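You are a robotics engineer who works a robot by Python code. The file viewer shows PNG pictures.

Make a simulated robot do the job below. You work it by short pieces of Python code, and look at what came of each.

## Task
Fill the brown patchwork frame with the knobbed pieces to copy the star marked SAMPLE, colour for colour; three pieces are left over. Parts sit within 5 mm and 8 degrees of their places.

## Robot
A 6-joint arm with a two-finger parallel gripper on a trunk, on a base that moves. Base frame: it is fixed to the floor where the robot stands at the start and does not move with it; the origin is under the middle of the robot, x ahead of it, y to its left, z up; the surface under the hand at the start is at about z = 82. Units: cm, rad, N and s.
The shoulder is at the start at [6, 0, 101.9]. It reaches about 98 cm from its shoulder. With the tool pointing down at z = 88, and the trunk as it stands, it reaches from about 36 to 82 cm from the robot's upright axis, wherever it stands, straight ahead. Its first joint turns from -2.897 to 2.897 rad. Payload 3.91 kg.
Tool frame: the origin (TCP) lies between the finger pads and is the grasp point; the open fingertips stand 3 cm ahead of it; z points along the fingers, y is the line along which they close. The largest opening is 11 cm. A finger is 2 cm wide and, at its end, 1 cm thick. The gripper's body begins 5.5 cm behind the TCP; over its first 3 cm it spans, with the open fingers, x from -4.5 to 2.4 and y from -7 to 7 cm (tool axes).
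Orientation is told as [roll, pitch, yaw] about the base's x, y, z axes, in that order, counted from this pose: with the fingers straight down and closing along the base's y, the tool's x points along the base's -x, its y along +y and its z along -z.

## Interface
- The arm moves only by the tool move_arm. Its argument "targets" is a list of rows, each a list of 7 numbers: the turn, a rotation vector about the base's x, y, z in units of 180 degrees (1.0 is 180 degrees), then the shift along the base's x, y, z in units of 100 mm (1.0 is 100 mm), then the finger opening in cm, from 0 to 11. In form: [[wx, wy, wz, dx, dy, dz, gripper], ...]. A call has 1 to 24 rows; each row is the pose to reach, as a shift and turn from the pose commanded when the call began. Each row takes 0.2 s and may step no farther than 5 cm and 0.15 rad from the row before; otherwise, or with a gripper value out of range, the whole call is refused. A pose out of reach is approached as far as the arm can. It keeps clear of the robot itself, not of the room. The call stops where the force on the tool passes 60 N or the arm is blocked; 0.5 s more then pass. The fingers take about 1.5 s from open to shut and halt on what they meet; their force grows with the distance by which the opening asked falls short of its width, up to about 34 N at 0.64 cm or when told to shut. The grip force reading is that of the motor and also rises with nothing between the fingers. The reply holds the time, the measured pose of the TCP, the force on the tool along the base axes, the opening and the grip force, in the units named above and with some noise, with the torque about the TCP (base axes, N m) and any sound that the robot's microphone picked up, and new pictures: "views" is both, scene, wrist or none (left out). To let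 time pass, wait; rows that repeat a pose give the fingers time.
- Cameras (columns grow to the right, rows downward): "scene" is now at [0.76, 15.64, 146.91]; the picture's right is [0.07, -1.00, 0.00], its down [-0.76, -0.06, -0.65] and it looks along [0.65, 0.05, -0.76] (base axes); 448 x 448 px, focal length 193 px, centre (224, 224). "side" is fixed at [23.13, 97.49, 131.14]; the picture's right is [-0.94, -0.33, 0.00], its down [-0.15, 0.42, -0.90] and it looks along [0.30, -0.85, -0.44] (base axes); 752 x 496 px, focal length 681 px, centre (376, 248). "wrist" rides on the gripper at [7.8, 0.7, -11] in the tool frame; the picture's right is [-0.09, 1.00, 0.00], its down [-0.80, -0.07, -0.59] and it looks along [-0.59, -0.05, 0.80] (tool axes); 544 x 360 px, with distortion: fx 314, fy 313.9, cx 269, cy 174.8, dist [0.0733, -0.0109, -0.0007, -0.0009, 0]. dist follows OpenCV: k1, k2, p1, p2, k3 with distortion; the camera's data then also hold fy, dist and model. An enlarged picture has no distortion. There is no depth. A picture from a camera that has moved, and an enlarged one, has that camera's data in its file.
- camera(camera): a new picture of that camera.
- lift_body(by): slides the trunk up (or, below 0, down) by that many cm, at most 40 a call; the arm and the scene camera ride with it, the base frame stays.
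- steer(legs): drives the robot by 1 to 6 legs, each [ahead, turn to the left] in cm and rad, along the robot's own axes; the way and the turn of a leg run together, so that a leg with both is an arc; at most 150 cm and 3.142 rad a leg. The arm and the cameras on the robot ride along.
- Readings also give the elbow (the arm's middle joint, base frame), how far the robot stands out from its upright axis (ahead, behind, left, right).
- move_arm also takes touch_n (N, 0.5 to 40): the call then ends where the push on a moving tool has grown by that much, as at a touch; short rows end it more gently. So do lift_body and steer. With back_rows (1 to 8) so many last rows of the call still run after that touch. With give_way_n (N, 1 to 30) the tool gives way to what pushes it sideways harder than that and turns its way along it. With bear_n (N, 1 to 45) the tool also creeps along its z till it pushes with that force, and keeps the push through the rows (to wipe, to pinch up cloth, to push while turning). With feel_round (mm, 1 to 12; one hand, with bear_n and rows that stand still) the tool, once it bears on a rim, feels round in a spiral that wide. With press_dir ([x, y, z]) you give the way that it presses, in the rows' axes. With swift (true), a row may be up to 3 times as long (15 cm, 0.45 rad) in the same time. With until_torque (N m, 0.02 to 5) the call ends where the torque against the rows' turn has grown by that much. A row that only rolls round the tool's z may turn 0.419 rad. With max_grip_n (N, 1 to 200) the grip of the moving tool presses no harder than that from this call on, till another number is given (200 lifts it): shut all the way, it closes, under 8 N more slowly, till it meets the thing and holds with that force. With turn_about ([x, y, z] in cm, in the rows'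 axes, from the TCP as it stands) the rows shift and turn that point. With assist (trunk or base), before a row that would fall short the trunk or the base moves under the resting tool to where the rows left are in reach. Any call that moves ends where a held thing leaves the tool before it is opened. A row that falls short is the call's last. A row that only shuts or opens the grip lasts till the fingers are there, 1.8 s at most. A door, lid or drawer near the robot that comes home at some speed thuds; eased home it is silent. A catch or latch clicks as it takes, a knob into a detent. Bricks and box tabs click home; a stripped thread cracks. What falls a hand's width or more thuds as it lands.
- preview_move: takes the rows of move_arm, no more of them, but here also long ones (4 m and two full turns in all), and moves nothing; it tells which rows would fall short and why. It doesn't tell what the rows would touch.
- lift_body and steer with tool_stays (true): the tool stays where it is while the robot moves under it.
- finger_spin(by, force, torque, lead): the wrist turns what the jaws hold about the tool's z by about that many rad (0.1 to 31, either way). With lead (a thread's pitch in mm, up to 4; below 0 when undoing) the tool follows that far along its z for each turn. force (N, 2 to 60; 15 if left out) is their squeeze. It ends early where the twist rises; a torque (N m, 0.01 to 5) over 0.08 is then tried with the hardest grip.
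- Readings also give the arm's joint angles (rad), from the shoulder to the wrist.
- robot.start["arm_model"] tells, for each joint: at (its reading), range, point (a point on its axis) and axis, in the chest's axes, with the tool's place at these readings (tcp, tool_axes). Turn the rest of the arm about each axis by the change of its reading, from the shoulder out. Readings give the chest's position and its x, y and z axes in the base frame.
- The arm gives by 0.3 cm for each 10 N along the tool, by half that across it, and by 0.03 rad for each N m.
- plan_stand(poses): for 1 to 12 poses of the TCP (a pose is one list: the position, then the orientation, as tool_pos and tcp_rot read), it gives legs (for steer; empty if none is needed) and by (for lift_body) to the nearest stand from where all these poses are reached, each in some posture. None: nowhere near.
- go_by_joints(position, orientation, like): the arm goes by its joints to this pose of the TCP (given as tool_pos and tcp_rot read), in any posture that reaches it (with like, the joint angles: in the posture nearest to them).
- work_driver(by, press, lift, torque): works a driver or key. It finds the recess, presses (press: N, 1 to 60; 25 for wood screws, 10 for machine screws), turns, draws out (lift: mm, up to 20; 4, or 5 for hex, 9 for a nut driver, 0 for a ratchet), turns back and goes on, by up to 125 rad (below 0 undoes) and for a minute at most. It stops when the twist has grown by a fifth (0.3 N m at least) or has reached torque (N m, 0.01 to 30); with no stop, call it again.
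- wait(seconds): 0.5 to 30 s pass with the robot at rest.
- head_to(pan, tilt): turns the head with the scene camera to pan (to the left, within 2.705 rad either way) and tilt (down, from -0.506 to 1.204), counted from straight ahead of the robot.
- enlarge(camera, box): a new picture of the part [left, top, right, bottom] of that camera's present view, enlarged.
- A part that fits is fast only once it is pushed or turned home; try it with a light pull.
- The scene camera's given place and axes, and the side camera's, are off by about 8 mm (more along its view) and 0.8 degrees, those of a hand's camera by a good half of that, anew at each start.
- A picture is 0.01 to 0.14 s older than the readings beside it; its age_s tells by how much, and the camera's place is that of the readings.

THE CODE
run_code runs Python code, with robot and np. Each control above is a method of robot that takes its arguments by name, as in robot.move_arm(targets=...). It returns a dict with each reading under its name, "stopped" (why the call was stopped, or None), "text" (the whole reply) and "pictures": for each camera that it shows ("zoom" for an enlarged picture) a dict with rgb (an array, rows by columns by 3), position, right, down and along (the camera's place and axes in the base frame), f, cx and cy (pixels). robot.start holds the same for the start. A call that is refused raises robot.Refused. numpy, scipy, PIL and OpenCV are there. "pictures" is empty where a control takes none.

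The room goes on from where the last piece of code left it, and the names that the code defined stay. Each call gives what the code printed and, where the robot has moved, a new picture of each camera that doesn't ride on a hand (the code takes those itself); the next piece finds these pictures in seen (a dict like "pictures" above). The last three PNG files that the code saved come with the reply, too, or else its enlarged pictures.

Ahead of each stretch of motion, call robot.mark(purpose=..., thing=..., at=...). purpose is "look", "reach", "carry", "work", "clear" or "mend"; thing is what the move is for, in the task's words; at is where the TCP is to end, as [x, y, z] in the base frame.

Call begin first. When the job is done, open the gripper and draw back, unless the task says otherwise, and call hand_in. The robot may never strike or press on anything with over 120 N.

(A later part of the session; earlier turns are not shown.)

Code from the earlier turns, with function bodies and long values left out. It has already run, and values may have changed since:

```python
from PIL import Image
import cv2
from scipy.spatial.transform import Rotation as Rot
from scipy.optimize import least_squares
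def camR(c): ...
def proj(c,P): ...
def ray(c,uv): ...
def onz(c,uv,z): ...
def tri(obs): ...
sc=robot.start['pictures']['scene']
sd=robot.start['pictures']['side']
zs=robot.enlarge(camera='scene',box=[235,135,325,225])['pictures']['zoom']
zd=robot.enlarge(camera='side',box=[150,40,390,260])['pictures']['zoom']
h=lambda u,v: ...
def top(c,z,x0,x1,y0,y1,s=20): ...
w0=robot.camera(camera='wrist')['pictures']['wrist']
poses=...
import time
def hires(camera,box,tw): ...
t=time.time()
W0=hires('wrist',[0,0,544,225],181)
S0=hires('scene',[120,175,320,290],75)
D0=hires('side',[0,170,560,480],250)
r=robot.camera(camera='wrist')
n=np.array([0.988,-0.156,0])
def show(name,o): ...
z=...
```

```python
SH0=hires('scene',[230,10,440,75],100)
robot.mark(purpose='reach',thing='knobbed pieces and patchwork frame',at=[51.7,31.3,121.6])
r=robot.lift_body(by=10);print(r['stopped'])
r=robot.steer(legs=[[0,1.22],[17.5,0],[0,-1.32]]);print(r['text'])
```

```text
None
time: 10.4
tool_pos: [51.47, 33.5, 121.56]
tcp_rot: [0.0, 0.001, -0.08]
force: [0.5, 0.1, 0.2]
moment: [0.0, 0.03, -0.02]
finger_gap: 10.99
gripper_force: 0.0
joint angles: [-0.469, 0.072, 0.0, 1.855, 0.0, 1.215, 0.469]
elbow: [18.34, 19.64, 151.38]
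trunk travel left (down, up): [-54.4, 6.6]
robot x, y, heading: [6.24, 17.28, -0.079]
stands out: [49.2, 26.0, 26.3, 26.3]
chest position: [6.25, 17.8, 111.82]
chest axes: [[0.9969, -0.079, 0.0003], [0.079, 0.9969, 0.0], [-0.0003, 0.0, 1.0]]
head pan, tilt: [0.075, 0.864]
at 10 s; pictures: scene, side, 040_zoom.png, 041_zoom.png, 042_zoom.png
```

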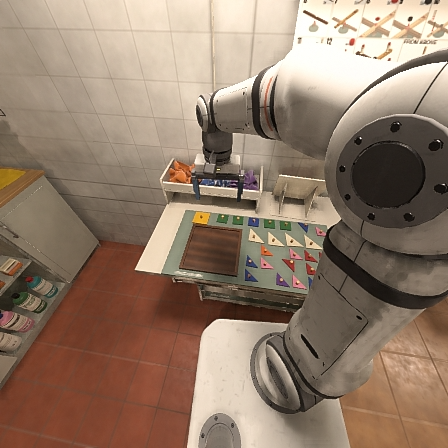

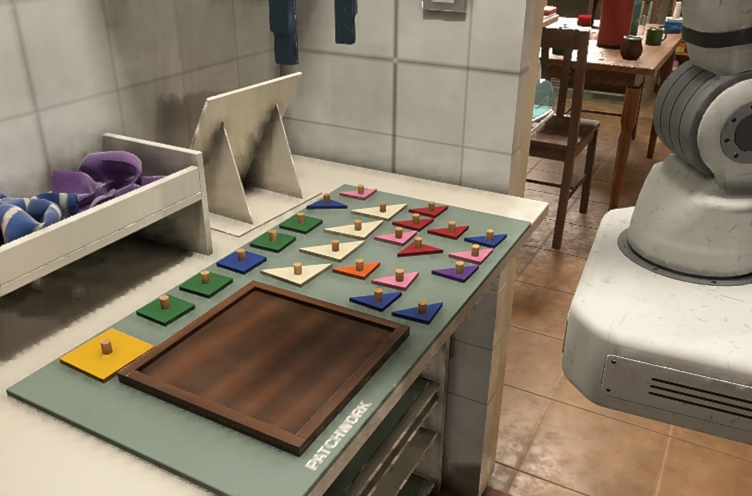

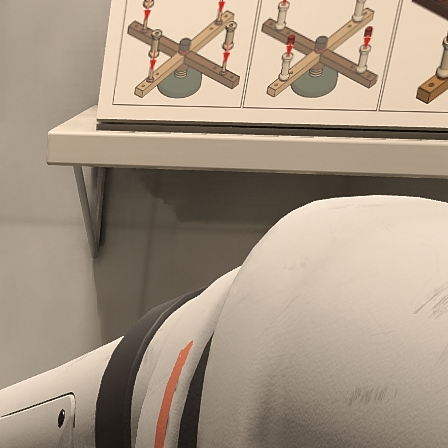

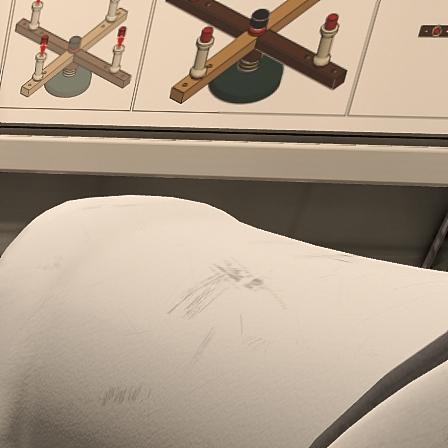

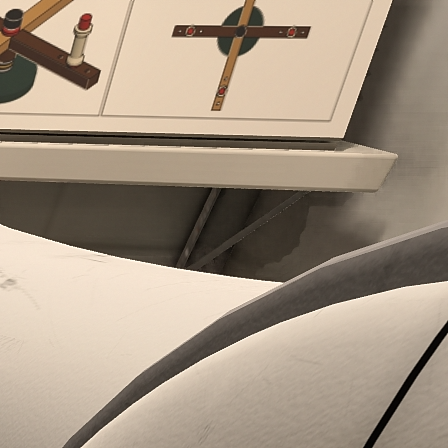

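```python
R1=r
W1=hires('wrist',[0,0,544,225],136)
print({a:b for a,b in W1.items() if a not in('rgb','tiles')})
Image.fromarray(W1['rgb']).save('a.png')
S1=hires('scene',[150,160,330,295],75)
Image.fromarray(S1['rgb']).save('b.png')
SH1=hires('scene',[280,0,448,80],100)
o=np.zeros((900,1000,3),np.uint8);o[:SH0['rgb'].shape[0],:SH0['rgb'].shape[1]]=SH0['rgb'];o[450:450+SH1['rgb'].shape[0],:SH1['rgb'].shape[1]]=SH1['rgb']
Image.fromarray(o).save('c.png')
def ond(c,uv,d):
    v=ray(c,uv);return c['position']+v*(d-c['position']@n)/(v@n)
print('shelf back left top',ond(SH0,(95,106),95.5),'bracket bottom',ond(SH0,(97,257),95.5))
zt=ond(SH0,(95,106),95.5)[2]
P=onz(SH0,(48,134),zt);print(P,P@n,ond(SH0,(48,163),P@n))
```

```text
{'position': array([ 43.8 ,  34.97, 132.75]), 'right': array([1.661e-01, 9.861e-01, 4.000e-04]), 'down': array([ 0.7942, -0.134 ,  0.5927]), 'along': array([ 0.5846, -0.0981, -0.8055]), 'f': 1264.8066666666666, 'cx': 1052.6423307045216, 'cy': 692.6631283387279}
shelf back left top [ 98.77443475  13.39193293 141.12791464] bracket bottom [ 98.59515993  12.25652572 132.09864923]
[ 77.81154167  16.68770828 141.12791464] 74.27452068021937 [ 77.79783721  16.60091333 139.816063  ]
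at 10 s; pictures: b.png, c.png
```

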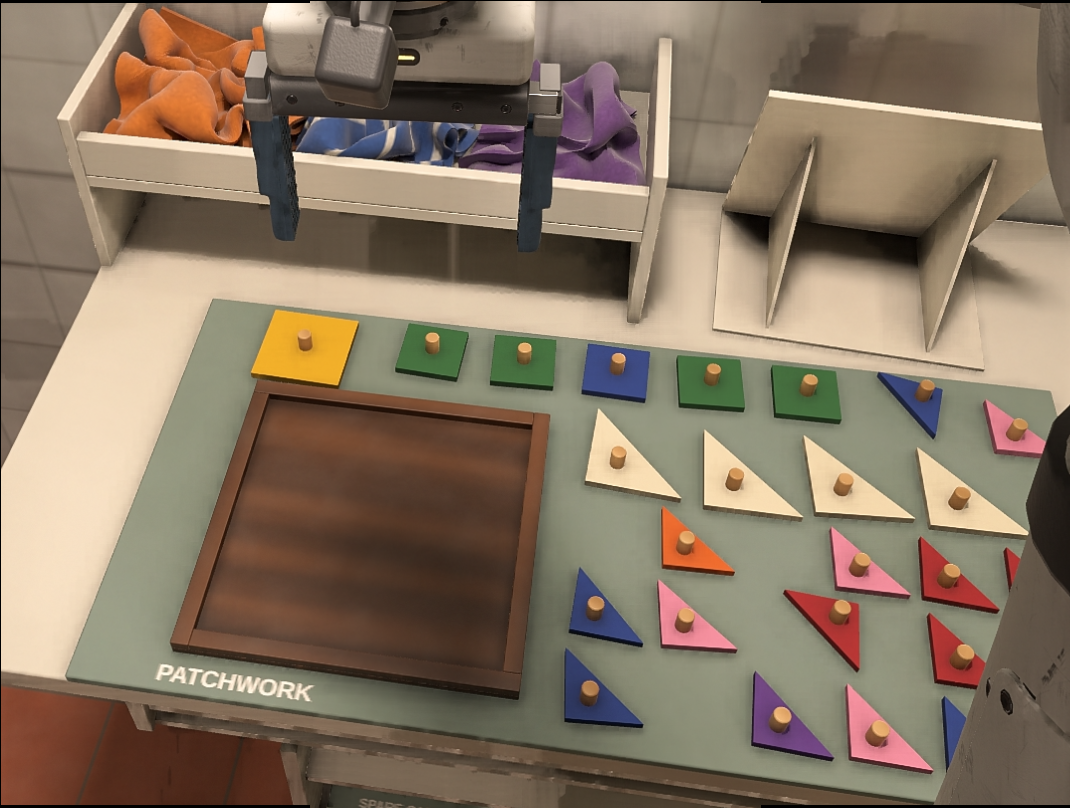

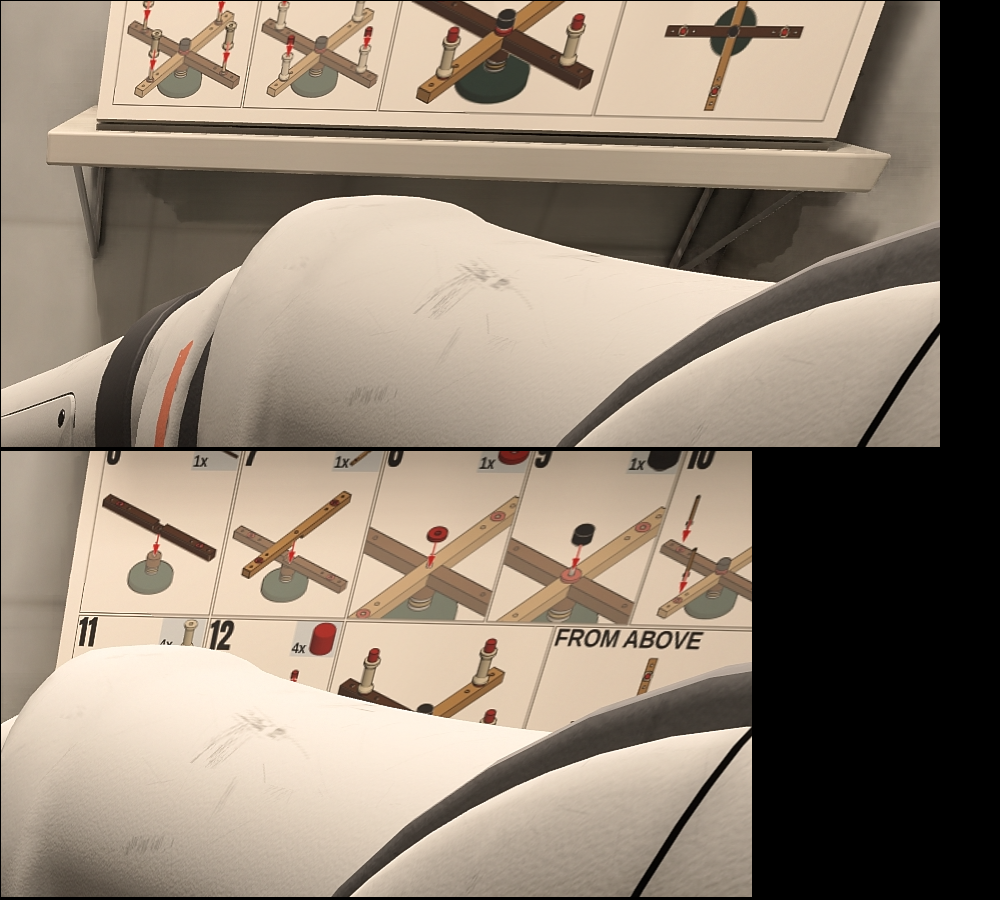

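```python
from scipy.spatial.transform import Slerp
show('poster',[(SH0,(577,46)),(SH1,(490,713-450))])
R0=np.diag([-1.,1,-1])
def Rz(a): return Rot.from_rotvec([0,0,a]).as_matrix()
AM=robot.start['arm_model']
def fk(q,chest=None,ax=None,full=False):
    pts=np.array(AM['point']+[AM['tcp']],float);axs=np.array(AM['axis'],float);T=np.array(AM['tool_axes'],float).T
    for i in range(7):
        if np.linalg.norm(axs[i])<.5: continue
        M=Rot.from_rotvec(axs[i]/np.linalg.norm(axs[i])*(q[i]-AM['at'][i])).as_matrix()
        pts[i+1:]=(pts[i+1:]-pts[i])@M.T+pts[i];axs[i+1:]=axs[i+1:]@M.T;T=M@T
    A=np.array(ax if ax is not None else R1['chest axes']).T;c=np.array(chest if chest is not None else R1['chest position'])
    pts=pts@A.T+c
    return (pts if full else pts[-1]),A@T
print(fk(R1['joint angles']))
CMD={'p':np.array([51.55,33.52,121.62]),'R':Rz(-0.079),'g':11.0}   # R: turn from the straight-down pose
# nominal camera in tool
CT=np.array([7.8,0.75,-11.03]);CR=camR(W0)@R0
u,_,v=np.linalg.svd(CR);CR=u@v
def wcam(p,R,base=None):
    T=R@R0;M=CR@T.T
    c=dict(base if base is not None else w0);c.update(position=p+T@CT,right=M[0],down=M[1],along=M[2]);return c
nb=np.array([np.cos(-.22),np.sin(-.22),0]);lb=np.array([-nb[1],nb[0],0])
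board=np.array([[82.5,7.4,105],[77.4,-15.3,105],[89.5,-18.3,82.5],[94.4,4.5,82.5]])
ims=[]
for yaw,t,p in [(-2.9,.3,[84.5,-3,110]),(-2.6,.3,[84.5,-2,110]),(-2.3,.3,[85,-1,110]),(-2.0,.3,[85,0,110])]:
    R=Rot.from_rotvec(-lb*t).as_matrix()@Rz(yaw);c=wcam(np.array(p),R)
    im=w0['rgb'].copy();cv2.polylines(im,[proj(c,board).astype(np.int32)],True,(255,0,0),2);ims.append(im)
    T=R@R0
    ext=np.array([[11,2.5,-12],[11,-1,-12],[2.5,8,-5.5],[2.5,-8,-5.5],[1,7,3],[1,-7,3],[0,0,-20.5]])@T.T+p
    print(yaw,c['position'].round(1),'perp',((c['position']-board[0])@(nb*.885+[0,0,.465])).round(1),(ext@n).round(1),ext[:,2].round(1))
Image.fromarray(np.vstack([np.hstack(ims[:2]),np.hstack(ims[2:])])).save('b.png')
Image.fromarray(W1['rgb']).resize((1600,int(1600*W1['rgb'].shape[0]/W1['rgb'].shape[1]))).save('a.png')
```

```text
poster [ 81.1 -15.1 145.1] d= 82.5 [0.36 0.36]
(array([ 51.64958996,  33.52651723, 121.61630267]), array([[-9.96913471e-01,  7.88305466e-02,  1.29386913e-04],
       [ 7.88305225e-02,  9.96913402e-01, -1.68055484e-04],
       [-1.43169361e-04, -1.81028130e-04, -1.00000004e+00]]))
-2.9 [ 88.8  -1.1 122.7] perp 15.3 [91.  89.7 87.5 81.6 88.3 83.1 77.9] [124.7 124.2 117.  114.9 108.3 106.5 129.6]
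-2.6 [ 88.1   2.1 122.4] perp 13.9 [89.9 87.7 88.9 79.1 89.7 81.1 77.8] [124.3 123.6 117.4 114.2 108.8 105.9 129.6]
-2.3 [ 87.4   5.1 121.9] perp 12.5 [88.3 85.5 90.2 77.4 91.2 79.9 78.1] [123.7 122.8 117.7 113.6 109.1 105.5 129.6]
-2.0 [ 85.6   7.5 121.2] perp 10.2 [85.6 82.4 90.4 75.7 91.6 78.7 77.9] [122.9 121.9 117.7 113.1 109.2 105.2 129.6]
at 10 s; pictures: b.png, a.png
```

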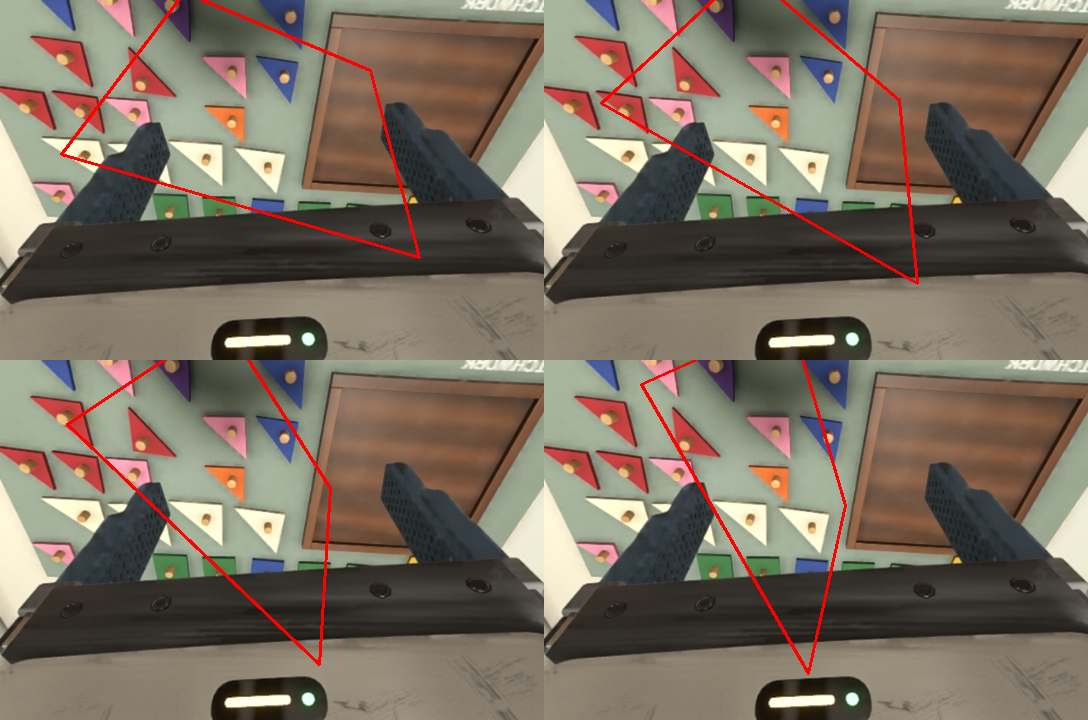

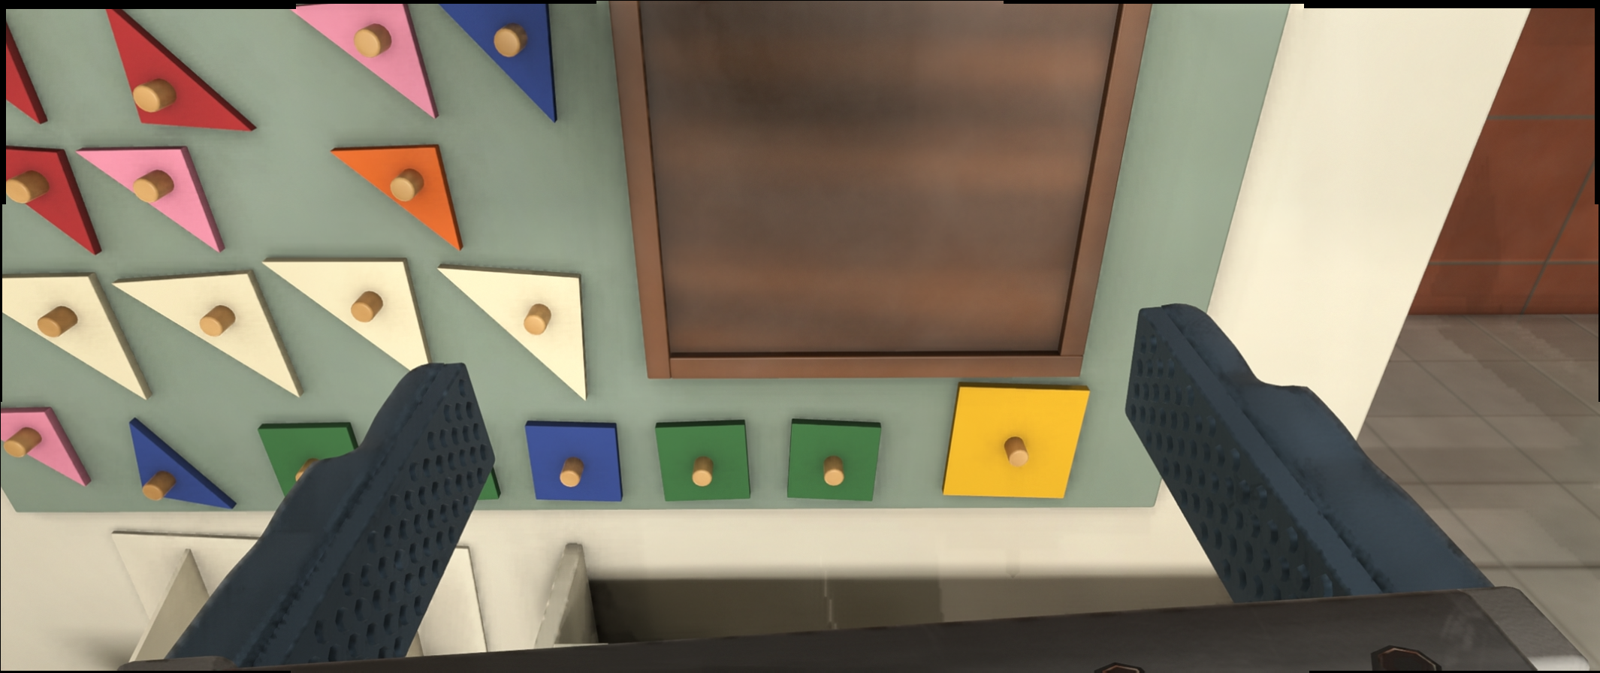

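```python
def smooth_path(pts,rad):
    pts=[np.array(p,float) for p in pts];out=[pts[0]]
    if np.isscalar(rad): rad=[rad]*len(pts)
    for i in range(1,len(pts)-1):
        a,b,c=pts[i-1],pts[i],pts[i+1];la,lc=np.linalg.norm(a-b),np.linalg.norm(c-b)
        if la<1e-6 or lc<1e-6: continue
        ri=rad[i-1];ri=(ri,ri) if np.isscalar(ri) else ri
        ra=min(ri[0],la*(1 if i==1 else .5));rc=min(ri[1],lc*(1 if i==len(pts)-2 else .5))
        p0=b+(a-b)/la*ra;p2=b+(c-b)/lc*rc
        for t in np.linspace(0,1,30): out.append((1-t)**2*p0+2*t*(1-t)*b+t*t*p2)
    out.append(pts[-1]);out=np.array(out)
    s=np.r_[0,np.cumsum(np.linalg.norm(np.diff(out,axis=0),axis=1)+1e-9)]
    ss=np.linspace(0,s[-1],600)
    return np.stack([np.interp(ss,s,out[:,k]) for k in range(3)],1),ss
def make_rows(P,Rs,G,vmax=4.5,wmax=.14,acc=1.6,nmin=1,vcap=None):
    # P,Rs,G dense; time them with eased ends
    ds=np.linalg.norm(np.diff(P,axis=0),axis=1);dw=(Rs[1:]*Rs[:-1].inv()).magnitude()
    m=np.maximum(ds,dw*vmax/wmax)+1e-9;S=np.r_[0,np.cumsum(m)];mid=(S[1:]+S[:-1])/2
    v=np.minimum(vmax,np.sqrt(2*acc*np.minimum(mid,S[-1]-mid)))
    if vcap is not None: v=np.minimum(v,vcap[1:])
    T=np.r_[0,np.cumsum(m/v)];N=max(nmin,int(np.ceil(T[-1])))
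    u=np.interp(np.linspace(0,T[-1],N+1)[1:],T,np.arange(len(P)));u[-1]=len(P)-1
    sl=Slerp(np.arange(len(P)),Rs)
    return [(np.array([np.interp(x,np.arange(len(P)),P[:,k]) for k in range(3)]),sl([x])[0].as_matrix(),float(np.interp(x,np.arange(len(P)),G))) for x in u]
def to_rows(poses):
    return [[*map(float,Rot.from_matrix(R@CMD['R'].T).as_rotvec()/np.pi),*map(float,(p-CMD['p'])/10),float(g)] for p,R,g in poses]
LOG=[]
def run(poses,**kw):
    while poses:
        part,poses=poses[:24],poses[24:]
        r=robot.move_arm(targets=to_rows(part),**kw)
        CMD.update(p=np.array(part[-1][0],float),R=part[-1][1],g=part[-1][2])
        LOG.append((dict(CMD),{k:v for k,v in r.items() if k!='pictures'}))
        if r['stopped']: print('STOPPED',r['text']);break
    return r
def brief(r):
    pf,T=fk(r['joint angles'])
    print('t',r['time'],'cmd',CMD['p'].round(2),'read-cmd',(np.array(r['tool_pos'])-CMD['p']).round(2),'fk-cmd',(pf-CMD['p']).round(2),'rot err',Rot.from_matrix(Rot.from_euler('xyz',r['tcp_rot']).as_matrix()@CMD['R'].T).as_rotvec().round(3),'F',r['force'],'gap',r['finger_gap'],r['gripper_force'])
def RT(yaw,t): return Rot.from_rotvec(-np.outer(t,lb))*Rot.from_rotvec(np.outer(yaw,[0,0,1]))
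u=np.linspace(0,1,600)
P,_=smooth_path([CMD['p'],[69,2,111.3]],0)
A=make_rows(P,RT(-.079+u*(-2.6+.079),u*.15),np.full(600,11.))
P,_=smooth_path([[69,2,111.3],[84.8,-2.5,111]],0)
B=make_rows(P,RT(-2.6+np.minimum(1,u*1.8)*(-.3),.15+np.minimum(1,u*1.8)*.17),np.full(600,11.),vmax=3)
print(len(A),len(B))
pv=robot.preview_move(targets=to_rows(A[1::2]+B));print(pv['text'])
```

```text
21 8
every row is in reach
at 10 s; pictures: scene, side
```

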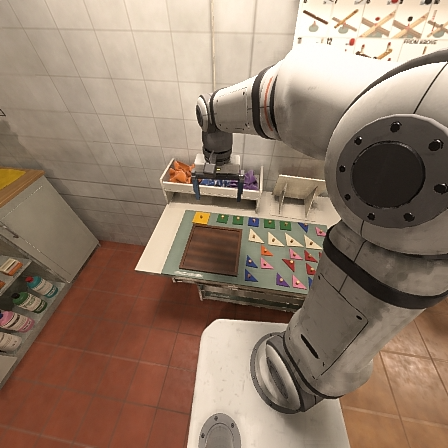

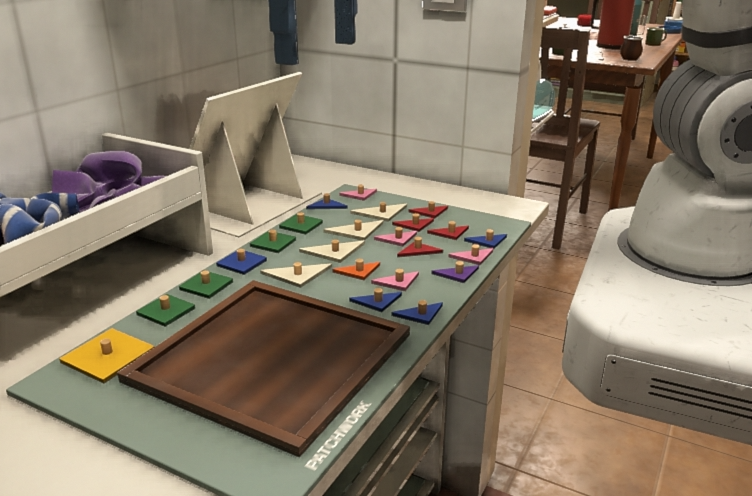

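```python
robot.mark(purpose='look',thing='star marked SAMPLE',at=[84.8,-2.5,111])
W1['cmd']=dict(CMD);W1['r']=R1
r=run(A);brief(r);print(r['text'])
def snap(box=[0,0,544,225],tw=181):
    c=hires('wrist',box,tw);c['cmd']=dict(CMD);c['r']=LOG[-1][1];return c
W2=snap(tw=136)
Image.fromarray(W2['rgb']).resize((1600,int(1600*W2['rgb'].shape[0]/W2['rgb'].shape[1]))).save('a.png')
print(fk(r['joint angles'],full=True)[0].round(1))
```

```text
t 15.1 cmd [ 69.    2.  111.3] read-cmd [ 0.07 -0.11  0.01] fk-cmd [ 0.06 -0.02  0.01] rot err [ 0.001  0.001 -0.003] F [0.2, -0.1, 0.5] gap 10.99 0.0
time: 15.1
tool_pos: [69.07, 1.89, 111.31]
tcp_rot: [0.103, 0.108, -2.597]
force: [0.2, -0.1, 0.5]
moment: [-0.02, -0.02, 0.01]
finger_gap: 10.99
gripper_force: 0.0
joint angles: [0.187, 0.469, 0.0, 1.597, 0.009, 0.925, 2.332]
elbow: [32.86, 11.77, 145.96]
joints allow a turn about the tool's z of: [0.698, -5.236]
trunk travel left (down, up): [-54.4, 6.6]
robot x, y, heading: [6.24, 17.29, -0.079]
stands out: [71.3, 26.0, 26.3, 26.3]
chest position: [6.29, 17.81, 111.82]
chest axes: [[0.9969, -0.0792, -0.0001], [0.0792, 0.9969, 0.0], [0.0001, 0.0, 1.0]]
head pan, tilt: [0.075, 0.864]
[[ 12.2  17.3  95.8]
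 [ 12.2  17.3 111.8]
 [ 17.4  15.9 122.5]
 [ 32.9  11.7 145.8]
 [ 44.7   8.5 143.5]
 [ 66.    2.6 131.6]
 [ 67.1   2.4 124.7]
 [ 69.1   2.  111.3]]
at 15 s; pictures: scene, side, a.png
```

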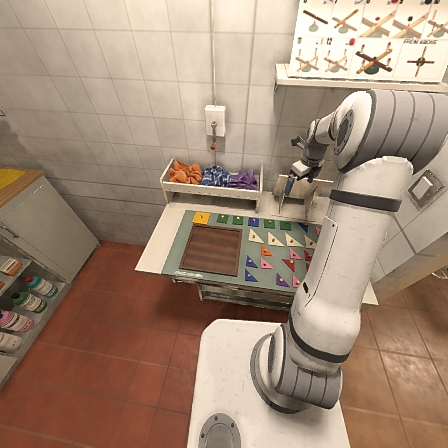

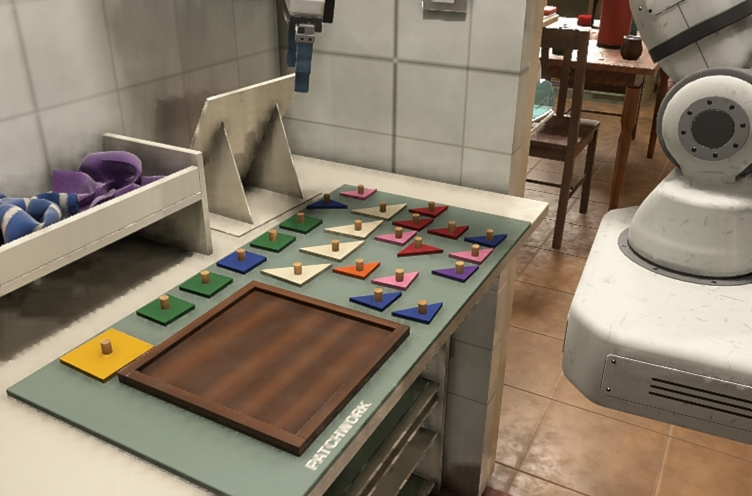

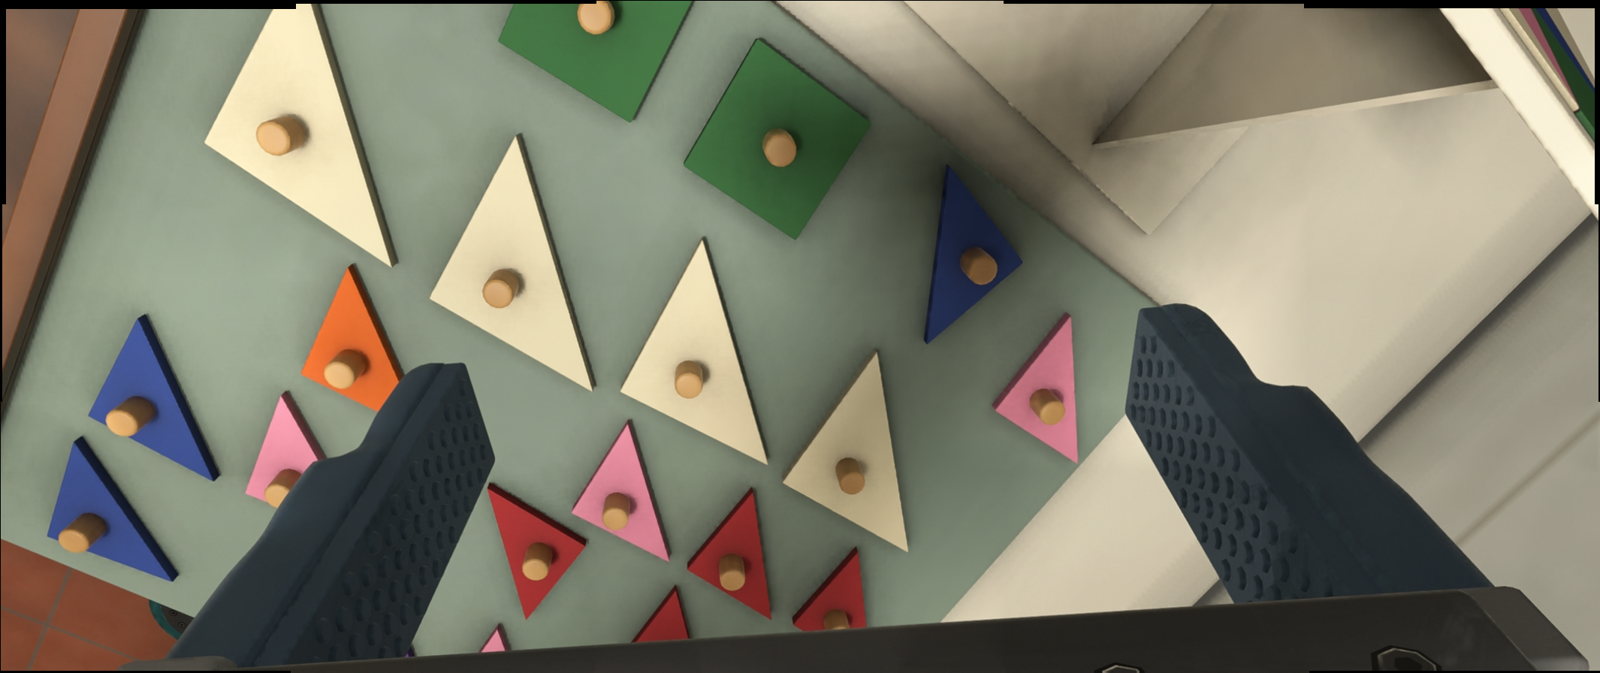

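```python
SH2=robot.enlarge(camera='scene',box=[265,50,385,170])['pictures']['zoom']
Image.fromarray(SH2['rgb']).resize((896,896),Image.LANCZOS).save('a.png')
S2=hires('scene',[150,190,330,295],75)
```

```text
at 15 s; pictures: a.png
```

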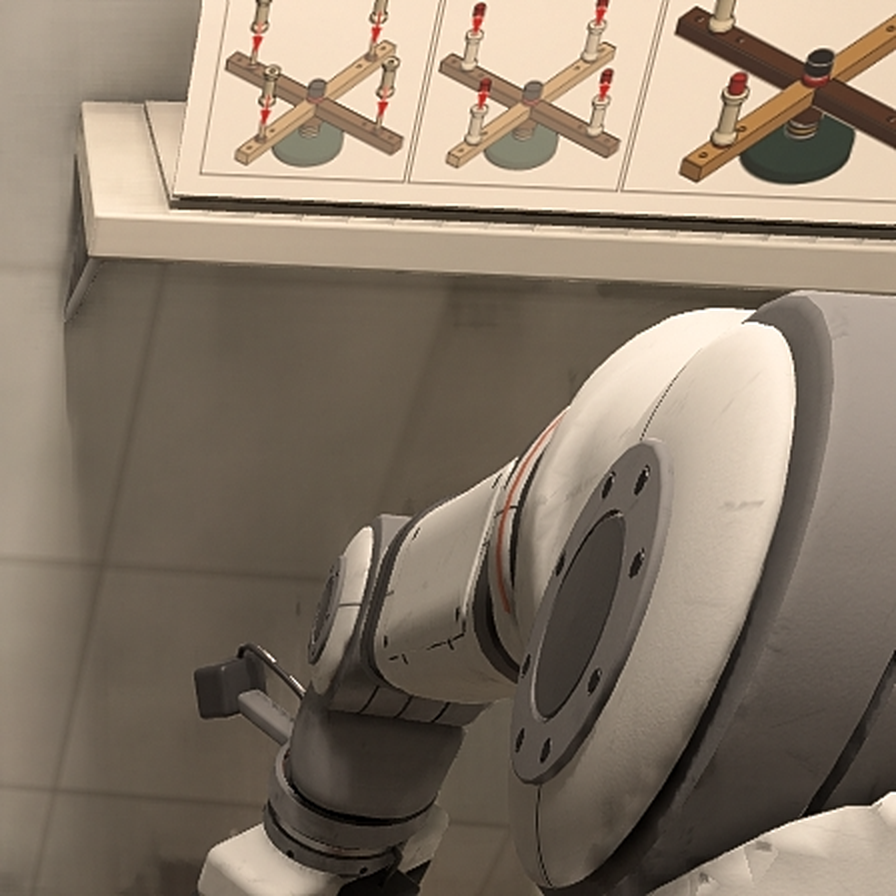

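```python
show('shelf front bottom',[(SH0,(48,163)),(SH2,h(92,255))])
show('shelf back top',[(SH0,(95,106)),(SH2,h(81,101))])
show('bracket bottom',[(SH0,(97,257)),(SH2,h(67,320))])
wc=fk(r['joint angles'],full=True)[0][5]
print('wrist radius',np.linalg.norm(np.cross(wc-SH2['position'],ray(SH2,h(398,516)))),proj(SH2,wc)*2)
show('stand top',[(S1,(770,92)),(zs,h(212,123)),(zd,(233,132))])
pc=W2['position']
for uv in [(197,667),(243,646),(200,718)]: print(np.linalg.norm(np.cross(pc-SH2['position'],ray(SH2,h(*uv)))))
print(proj(SH2,pc)*2)
```

```text
shelf front bottom [ 79.2  16.6 139.7] d= 75.7 [0.03 0.03]
shelf back top [101.1  13.4 141. ] d= 97.8 [0.03 0.03]
bracket bottom [100.7  12.2 131.7] d= 97.6 [0.11 0.11]
wrist radius 4.128265453986128 [462.18153008 599.15344704]
stand top [ 82.    7.7 104.9] d= 79.9 [0.21 0.38 0.56]
3.635582078455777
2.793749633963104
2.94112160617547
[264.80313352 702.22004508]
at 15 s; pictures: none, as the robot has not moved
```

```python
P,_=smooth_path([[69,2,111.3],[85.8,-2.8,111.3]],0)
B=make_rows(P,RT(-2.6+np.minimum(1,u*1.8)*(-.4),.15+np.minimum(1,u*1.8)*.16),np.full(600,11.),vmax=3)
robot.mark(purpose='look',thing='star marked SAMPLE',at=[85.8,-2.8,111.3])
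r=run(B);brief(r)
W3=snap(tw=136)
Image.fromarray(W3['rgb']).resize((1600,int(1600*W3['rgb'].shape[0]/W3['rgb'].shape[1]))).save('a.png')
# rectified as seen from in front of the card
o=board[1];ex=(board[0]-board[1]);ex/=np.linalg.norm(ex);ey=board[2]-board[1];ey-=ex*(ey@ex);ey/=np.linalg.norm(ey)
U,V=np.meshgrid(np.arange(-4,28,1/30),np.arange(-4,30,1/30))
uv=proj(W3,o+U[...,None]*ex+V[...,None]*ey).astype(np.float32)
Image.fromarray(cv2.remap(W3['rgb'],uv[...,0],uv[...,1],cv2.INTER_CUBIC)).save('b.png')
```

```text
t 17.6 cmd [ 85.8  -2.8 111.3] read-cmd [ 0.16  0.09 -0.09] fk-cmd [0.16 0.08 0.  ] rot err [-0.003 -0.001  0.003] F [0.2, 0.0, -0.2] gap 10.99 0.0
at 18 s; pictures: scene, side, a.png, b.png
```

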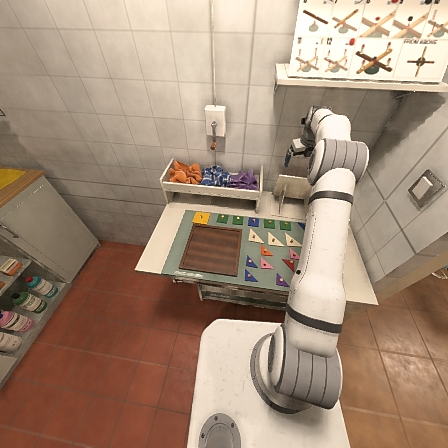

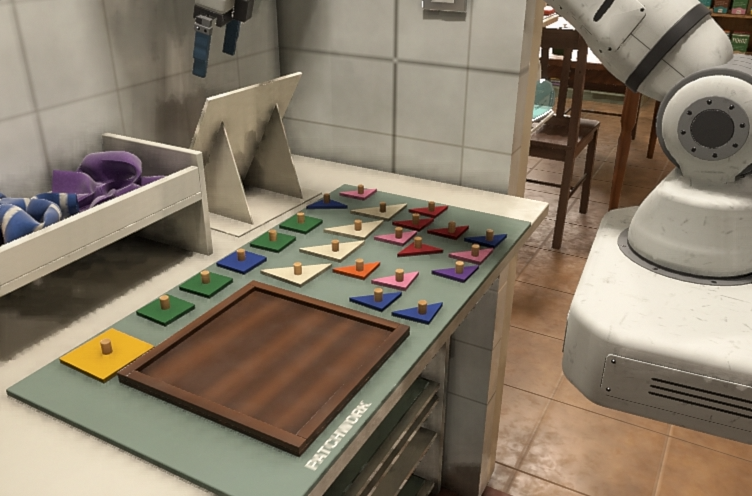

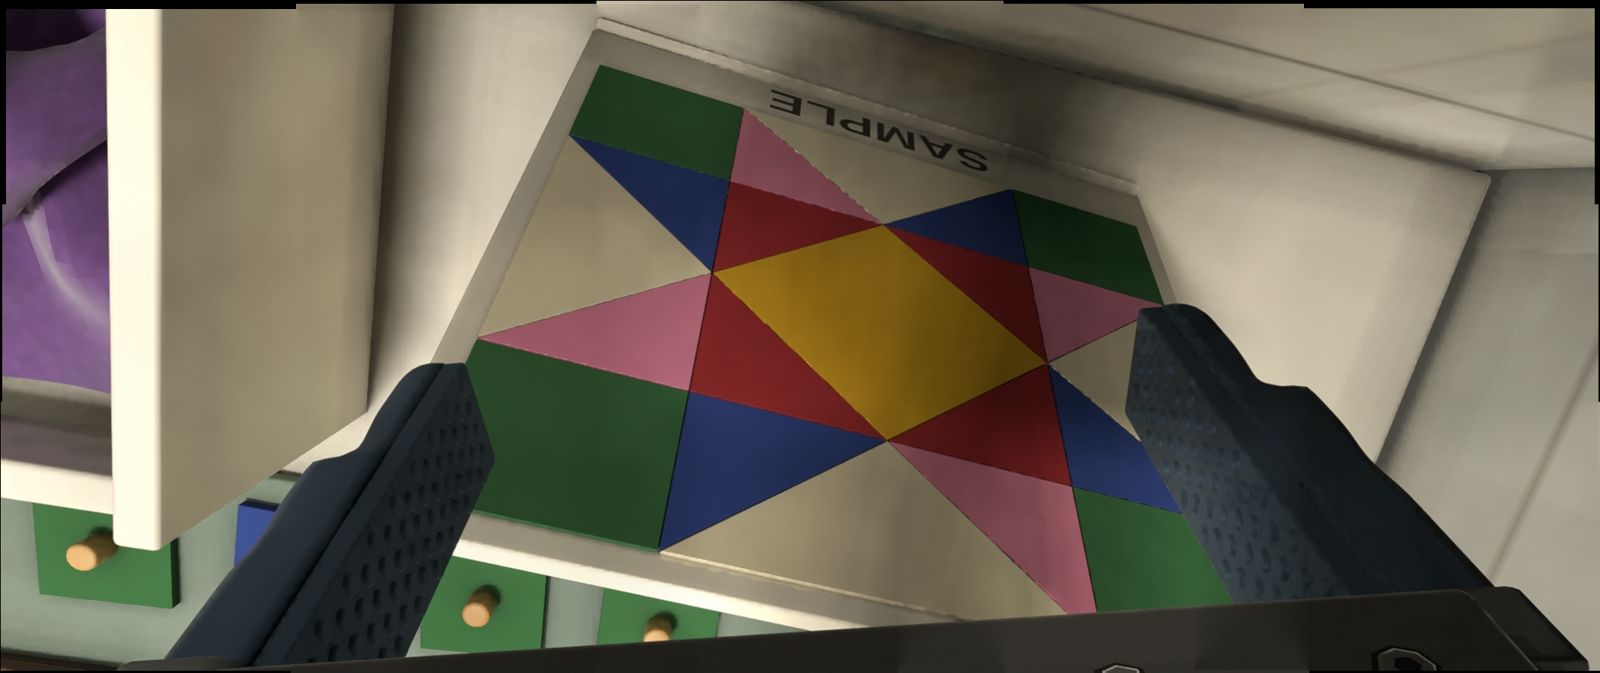

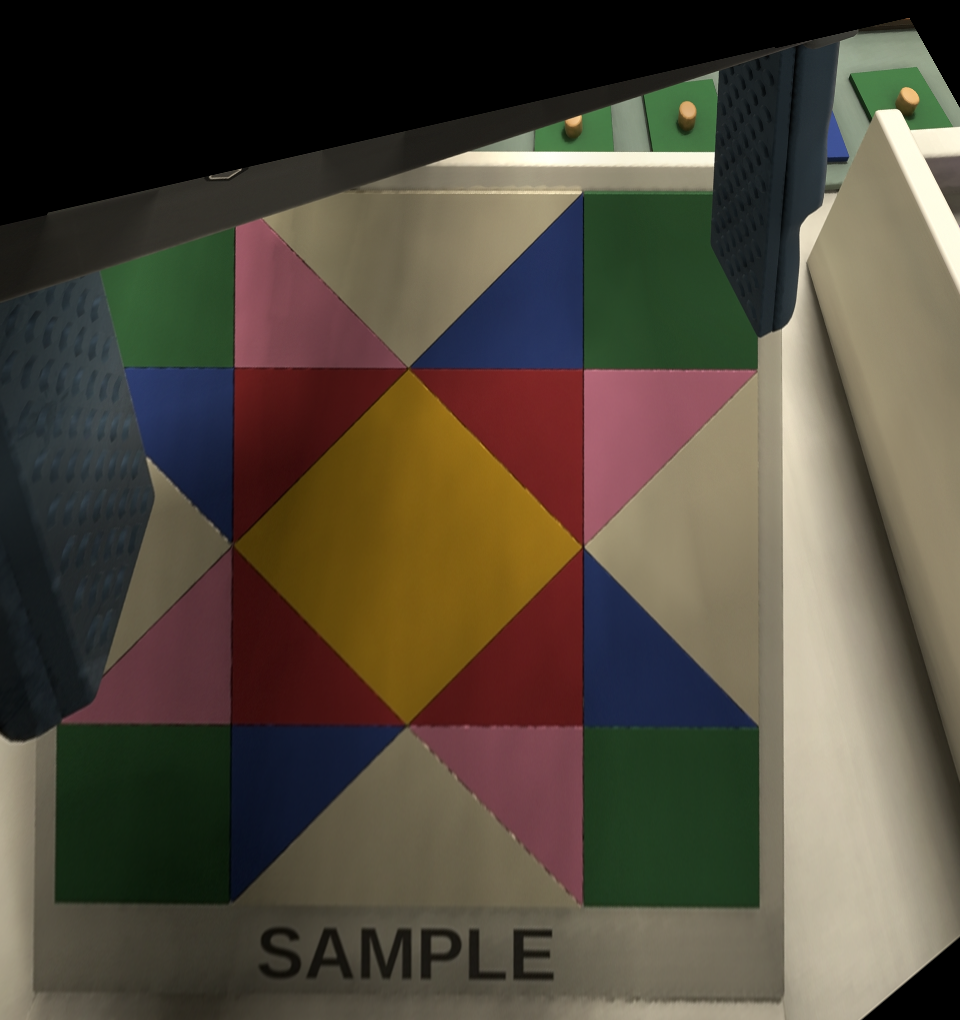

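```python
KO={
'S0':dict(Y=(344,86),G2=(563,109),BS=(657,124),G3=(753,138),G4=(851,154),B1=(974,166),P1=(1064,207),C1=(636,209),C2=(753,236),C3=(867,247),C4=(988,268),O=(688,291),P2=(867,323),R1=(960,339),R2=(1054,356),R3=(836,366),R4=(957,415),B2=(579,345),P3=(670,363),B3=(554,423),V=(748,462),P4=(849,482),B4=(952,501)),
'S1':dict(Y=(304,335),G1=(432,337),G2=(525,348),BS=(619,358),G3=(714,369),G4=(811,379),B1=(928,386),P1=(1020,425),C1=(619,453),C2=(736,474),C3=(845,479),C4=(962,493),O=(687,537),P2=(862,560),R1=(952,571),R3=(842,607),R4=(965,652),B2=(596,603),P3=(686,615),B3=(590,688),V=(782,716),P4=(880,730)),
'D0':dict(Y=(318,515),G1=(494,383),G2=(617,309),BS=(724,243),G3=(819,184),G4=(904,132),B1=(982,75),P1=(1085,48),C1=(894,284),C2=(1008,215),C3=(1076,154),C4=(1151,101),O=(1081,272),P2=(1199,176),R1=(1251,135),R2=(1298,98),R3=(1257,206),R4=(1359,159),B2=(1137,362),P3=(1201,302),B3=(1270,398),V=(1382,281),P4=(1429,230),B4=(1473,184)),
'W0':dict(C1=(790,504),C2=(602,479),C4=(241,470),O=(681,363),P2=(388,343),R1=(238,332),R2=(87,322),R3=(412,250),R4=(194,178),B2=(839,226),P3=(682,214),B3=(858,49),G3=(494,635),P1=(170,586)),
'W1':dict(Y=(1018,456),G1=(834,475),G2=(701,476),BS=(570,476),B1=(153,489),P1=(15,446),C1=(535,323),C2=(363,309),C3=(213,323),C4=(50,324),O=(403,186),P2=(147,188),R1=(20,189),R3=(149,96),P3=(370,40),B2=(508,40)),
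'W2':dict(G3=(595,17),G4=(780,150),B1=(982,270),P1=(1050,411),C1=(274,138),C2=(498,292),C3=(688,384),C4=(852,481),O=(340,374),P2=(615,517),R1=(732,578),R3=(535,568),B2=(122,421),B3=(74,539))}
VW=dict(S0=S0,S1=S1,D0=D0,W0=W0,W1=W1,W2=W2)
for k in ('W1','W2'):
    s=VW[k]['rgb'].shape[1]/1600;KO[k]={a:(b[0]*s,b[1]*s) for a,b in KO[k].items()}
names=list(KO['D0'])
def ortho(M):
    u_,_,v_=np.linalg.svd(M);return u_@v_
def moved(c,x):
    M=ortho(camR(c))@Rot.from_rotvec(x[3:6]).as_matrix().T
    d=dict(c);d.update(position=c['position']+x[:3],right=M[0],down=M[1],along=M[2]);return d
X0=np.array([tri([(VW[k],KO[k][nm]) for k in KO if nm in KO[k]])[0] for nm in names])
vk=list(KO)
def res(x):
    X=x[:72].reshape(-1,3);out=[]
    for i,k in enumerate(vk):
        d=x[72+6*i:78+6*i];c=moved(VW[k],d)
        out.append((proj(c,X[[names.index(a) for a in KO[k]]])-np.array(list(KO[k].values()))).ravel())
        out.append(d/np.array([.4]*3+[.008]*3)/(1 if k[0]=='W' else 2))
    return np.concatenate(out)
s=least_squares(res,np.r_[X0.ravel(),np.zeros(36)],loss='soft_l1')
print(np.std(s.fun),np.abs(s.fun).max())
KX=dict(zip(names,s.x[:72].reshape(-1,3)))
for a,b in KX.items(): print(a,b.round(2))
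VC={}
for i,k in enumerate(vk): print(k,s.x[72+6*i:78+6*i].round(3));VC[k]=moved(VW[k],s.x[72+6*i:78+6*i])
for nm,o in [('outer near right top',[('S0',(488,422)),('W0',(982,41)),('D0',(1232,470)),('S1',(519,691))]),('inner far right top',[('W0',(925,536)),('D0',(766,349)),('S1',(531,424))]),('inner far right floor',[('D0',(767,363)),('S1',(530,429))]),('inner near right top',[('W0',(1011,82)),('D0',(1187,477))]),('inner near left top',[('W0',(1570,127)),('D0',(889,794))]),('inner far left top',[('S1',(269,394)),('D0',(406,602))]),('C1 corner',[('W0',(841,455)),('D0',(903,343))])]:
    show(nm,[(VC[k],uv) for k,uv in o])
Image.fromarray(top(VC['S1'],83,30,85,-25,60,16)).save('a.png')
```

```text
8.99851863945827 145.58240412387806
Y [76.49 43.51 84.22]
G1 [75.96 32.4  84.29]
G2 [74.72 24.36 84.17]
BS [73.41 16.42 84.14]
G3 [72.06  8.42 84.15]
G4 [70.8   0.49 84.15]
B1 [70.07 -9.29 84.04]
P1 [ 65.8  -15.62  84.06]
C1 [63.37 17.58 84.13]
C2 [61.09  8.57 84.09]
C3 [6.049e+01 5.000e-02 8.407e+01]
C4 [59.06 -8.78 84.03]
O [55.21 13.39 84.11]
P2 [53.12  0.62 84.08]
R1 [52.07 -5.77 84.04]
R2 [ 51.02 -12.16  83.99]
R3 [49.13  3.09 84.05]
R4 [45.5  -4.7  83.99]
B2 [49.69 20.87 84.09]
P3 [48.62 14.52 84.1 ]
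B3 [43.12 21.95 84.07]
V [41.    9.18 83.95]
P4 [39.97  2.77 83.92]
B4 [38.93 -3.61 83.94]
S0 [-0.278 -0.383  0.178 -0.003 -0.004 -0.013]
S1 [-0.287 -0.186  0.219 -0.004 -0.005 -0.012]
D0 [ 0.075 -0.034 -0.697 -0.    -0.001 -0.001]
W0 [-0.019 -0.052 -0.035  0.003  0.004  0.   ]
W1 [ 0.288 -0.043  0.09   0.004  0.006  0.   ]
W2 [-0.104  0.289 -0.018 -0.002 -0.009  0.002]
outer near right top [43.5 26.6 83.1] d= 38.8 [0.16 0.04 0.05 0.1 ]
inner far right top [66.8 24.4 83.4] d= 62.2 [0.14 0.05 0.1 ]
inner far right floor [66.8 24.4 82.7] d= 62.2 [0.05 0.05]
inner near right top [45.  27.8 83.1] d= 40.1 [0.03 0.03]
inner near left top [48.5 49.8 83.3] d= 40.1 [0.05 0.05]
inner far left top [70.5 46.2 83.3] d= 62.4 [0.01 0.01]
C1 corner [61.7 20.3 82.6] d= 57.8 [0.02 0.02]
at 18 s; pictures: a.png
```

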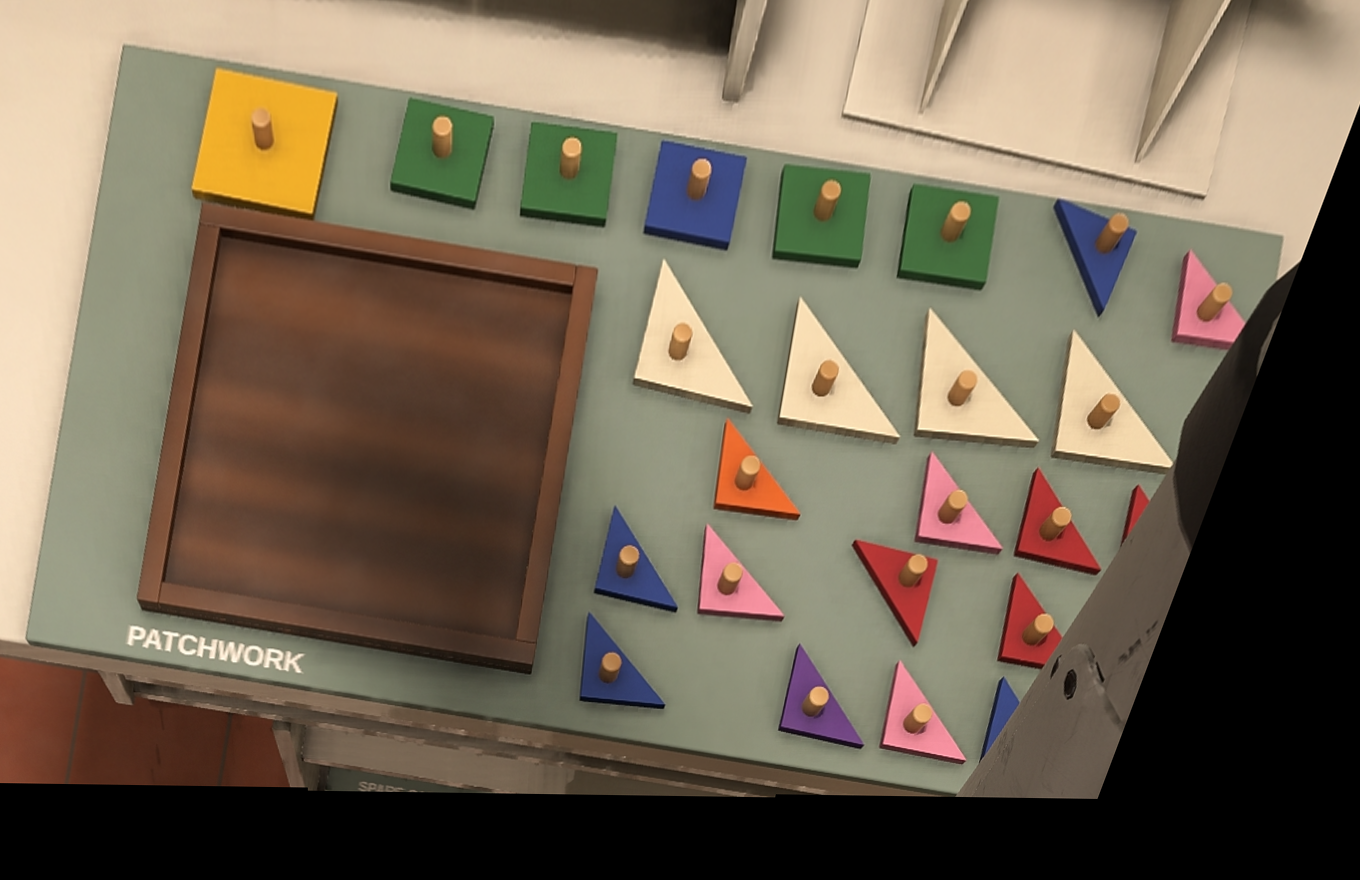

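```python
from scipy.ndimage import gaussian_filter1d, map_coordinates
KO['W0']['G4']=KO['W0'].pop('G3')
def res2(x): 
    X=x[:72].reshape(-1,3);return np.r_[res(x),(X[:,2]-X[:,2].mean())/.02]
s=least_squares(res2,s.x,loss='soft_l1');print(np.std(s.fun),np.abs(s.fun).max())
KX=dict(zip(names,s.x[:72].reshape(-1,3)));ZK=np.mean([v[2] for v in KX.values()]);print('knob top',ZK)
for i,k in enumerate(vk): print(k,s.x[72+6*i:78+6*i].round(3));VC[k]=moved(VW[k],s.x[72+6*i:78+6*i])
def typ(nm): return 'Y' if nm=='Y' else 'S' if nm[0]=='G' or nm=='BS' else 'C' if nm[0]=='C' else 'T'
SZ=dict(Y=7.6,S=5.3,C=7.45,T=5.2);GEO=dict(zt=ZK-1.6,th=.5,zf=ZK-.9,zfl=ZK-1.6,a=11.1,b=12.3,kh=1.6,kr=.6)
def shape(t,L=None):
    L=SZ[t] if L is None else L
    return np.array([[-1,-1],[1,-1],[1,1],[-1,1]])*L/2 if t in 'YS' else np.array([[-1,-1],[2,-1],[-1,2]])*L/3
def r2(a): return np.array([[np.cos(a),-np.sin(a)],[np.sin(a),np.cos(a)]])
def verts(nm,p): return shape(typ(nm))@r2(p[2]).T+p[:2]
def at_z(xy,z): xy=np.asarray(xy,float);return np.concatenate([xy,np.broadcast_to(np.asarray(z,float),xy.shape[:-1])[...,None]],-1)
def samp(c,uv):
    sh=uv.shape[:-1];uv=uv.reshape(-1,2)
    return np.stack([map_coordinates(c['rgb'][...,k],[uv[:,1]-.5,uv[:,0]-.5],order=1,output=np.float32,cval=0) for k in range(3)],-1).reshape(*sh,3)
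PC={}
for nm in names:
    t0=-.16 if typ(nm) in 'YS' else (-.16+np.pi/2 if nm in('B1','R3') else -.16-np.pi/2)
    c=VC['S1'] if typ(nm) in 'YS' else VC['S0'];best=[]
    for dt in np.arange(-.25,.25,.01):
        V=verts(nm,np.r_[KX[nm][:2],t0+dt]);sco=0
        for i in range(len(V)):
            a,b=V[i],V[(i+1)%len(V)];e=(b-a)/np.linalg.norm(b-a);nn=np.array([e[1],-e[0]]);q=a+np.linspace(.05,.95,20)[:,None]*(b-a)
            z=GEO['zt']-(GEO['th'] if (c['position'][:2]-a)@nn>0 else 0)
            sco+=np.linalg.norm(samp(c,proj(c,at_z(q+nn*.12,z)))-samp(c,proj(c,at_z(q-nn*.12,z))),axis=1).sum()
        best.append((sco,t0+dt))
    PC[nm]=np.r_[KX[nm][:2],max(best)[1]]
FR=np.array([57.7,37.05,-.16])
def draw(c,pcs=None,frame=True,zoff={},sc_=1):
    im=cv2.resize(c['rgb'],None,fx=sc_,fy=sc_,interpolation=cv2.INTER_AREA if sc_<1 else cv2.INTER_CUBIC)
    def pl(P,col):
        if (((P-c['position'])@c['along'])>3).all(): cv2.polylines(im,[((proj(c,P)*sc_-.5)*16).astype(np.int32)],True,col,1,cv2.LINE_AA,4)
    ang=np.linspace(0,2*np.pi,24)
    for nm,p in (pcs or PC).items():
        z=GEO['zt']+zoff.get(nm,0)
        pl(at_z(verts(nm,p),z),(0,255,255));pl(at_z(p[:2]+GEO['kr']*np.c_[np.cos(ang),np.sin(ang)],z+GEO['kh']),(0,255,255))
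    if frame:
        for hs,z in((GEO['a'],GEO['zf']),(GEO['b'],GEO['zf']),(GEO['a'],GEO['zfl'])): pl(at_z(shape('S',2*hs)@r2(FR[2]).T+FR[:2],z),(0,255,0))
    return im
Image.fromarray(draw(VC['W0'])).save('a.png');Image.fromarray(draw(VC['D0'])).save('b.png')
```

```text
0.42546232683597474 2.0132454921918566
knob top 84.09606783820793
S0 [-0.232 -0.336  0.284 -0.006 -0.002 -0.013]
S1 [-0.249 -0.166  0.284 -0.007 -0.002 -0.012]
D0 [ 0.105  0.005 -0.692 -0.002  0.003 -0.001]
W0 [-0.005 -0.05  -0.03  -0.001  0.008 -0.   ]
W1 [ 0.249 -0.066  0.076  0.001  0.008  0.001]
W2 [-0.123  0.282 -0.048 -0.005 -0.007  0.003]
at 18 s; pictures: a.png, b.png
```

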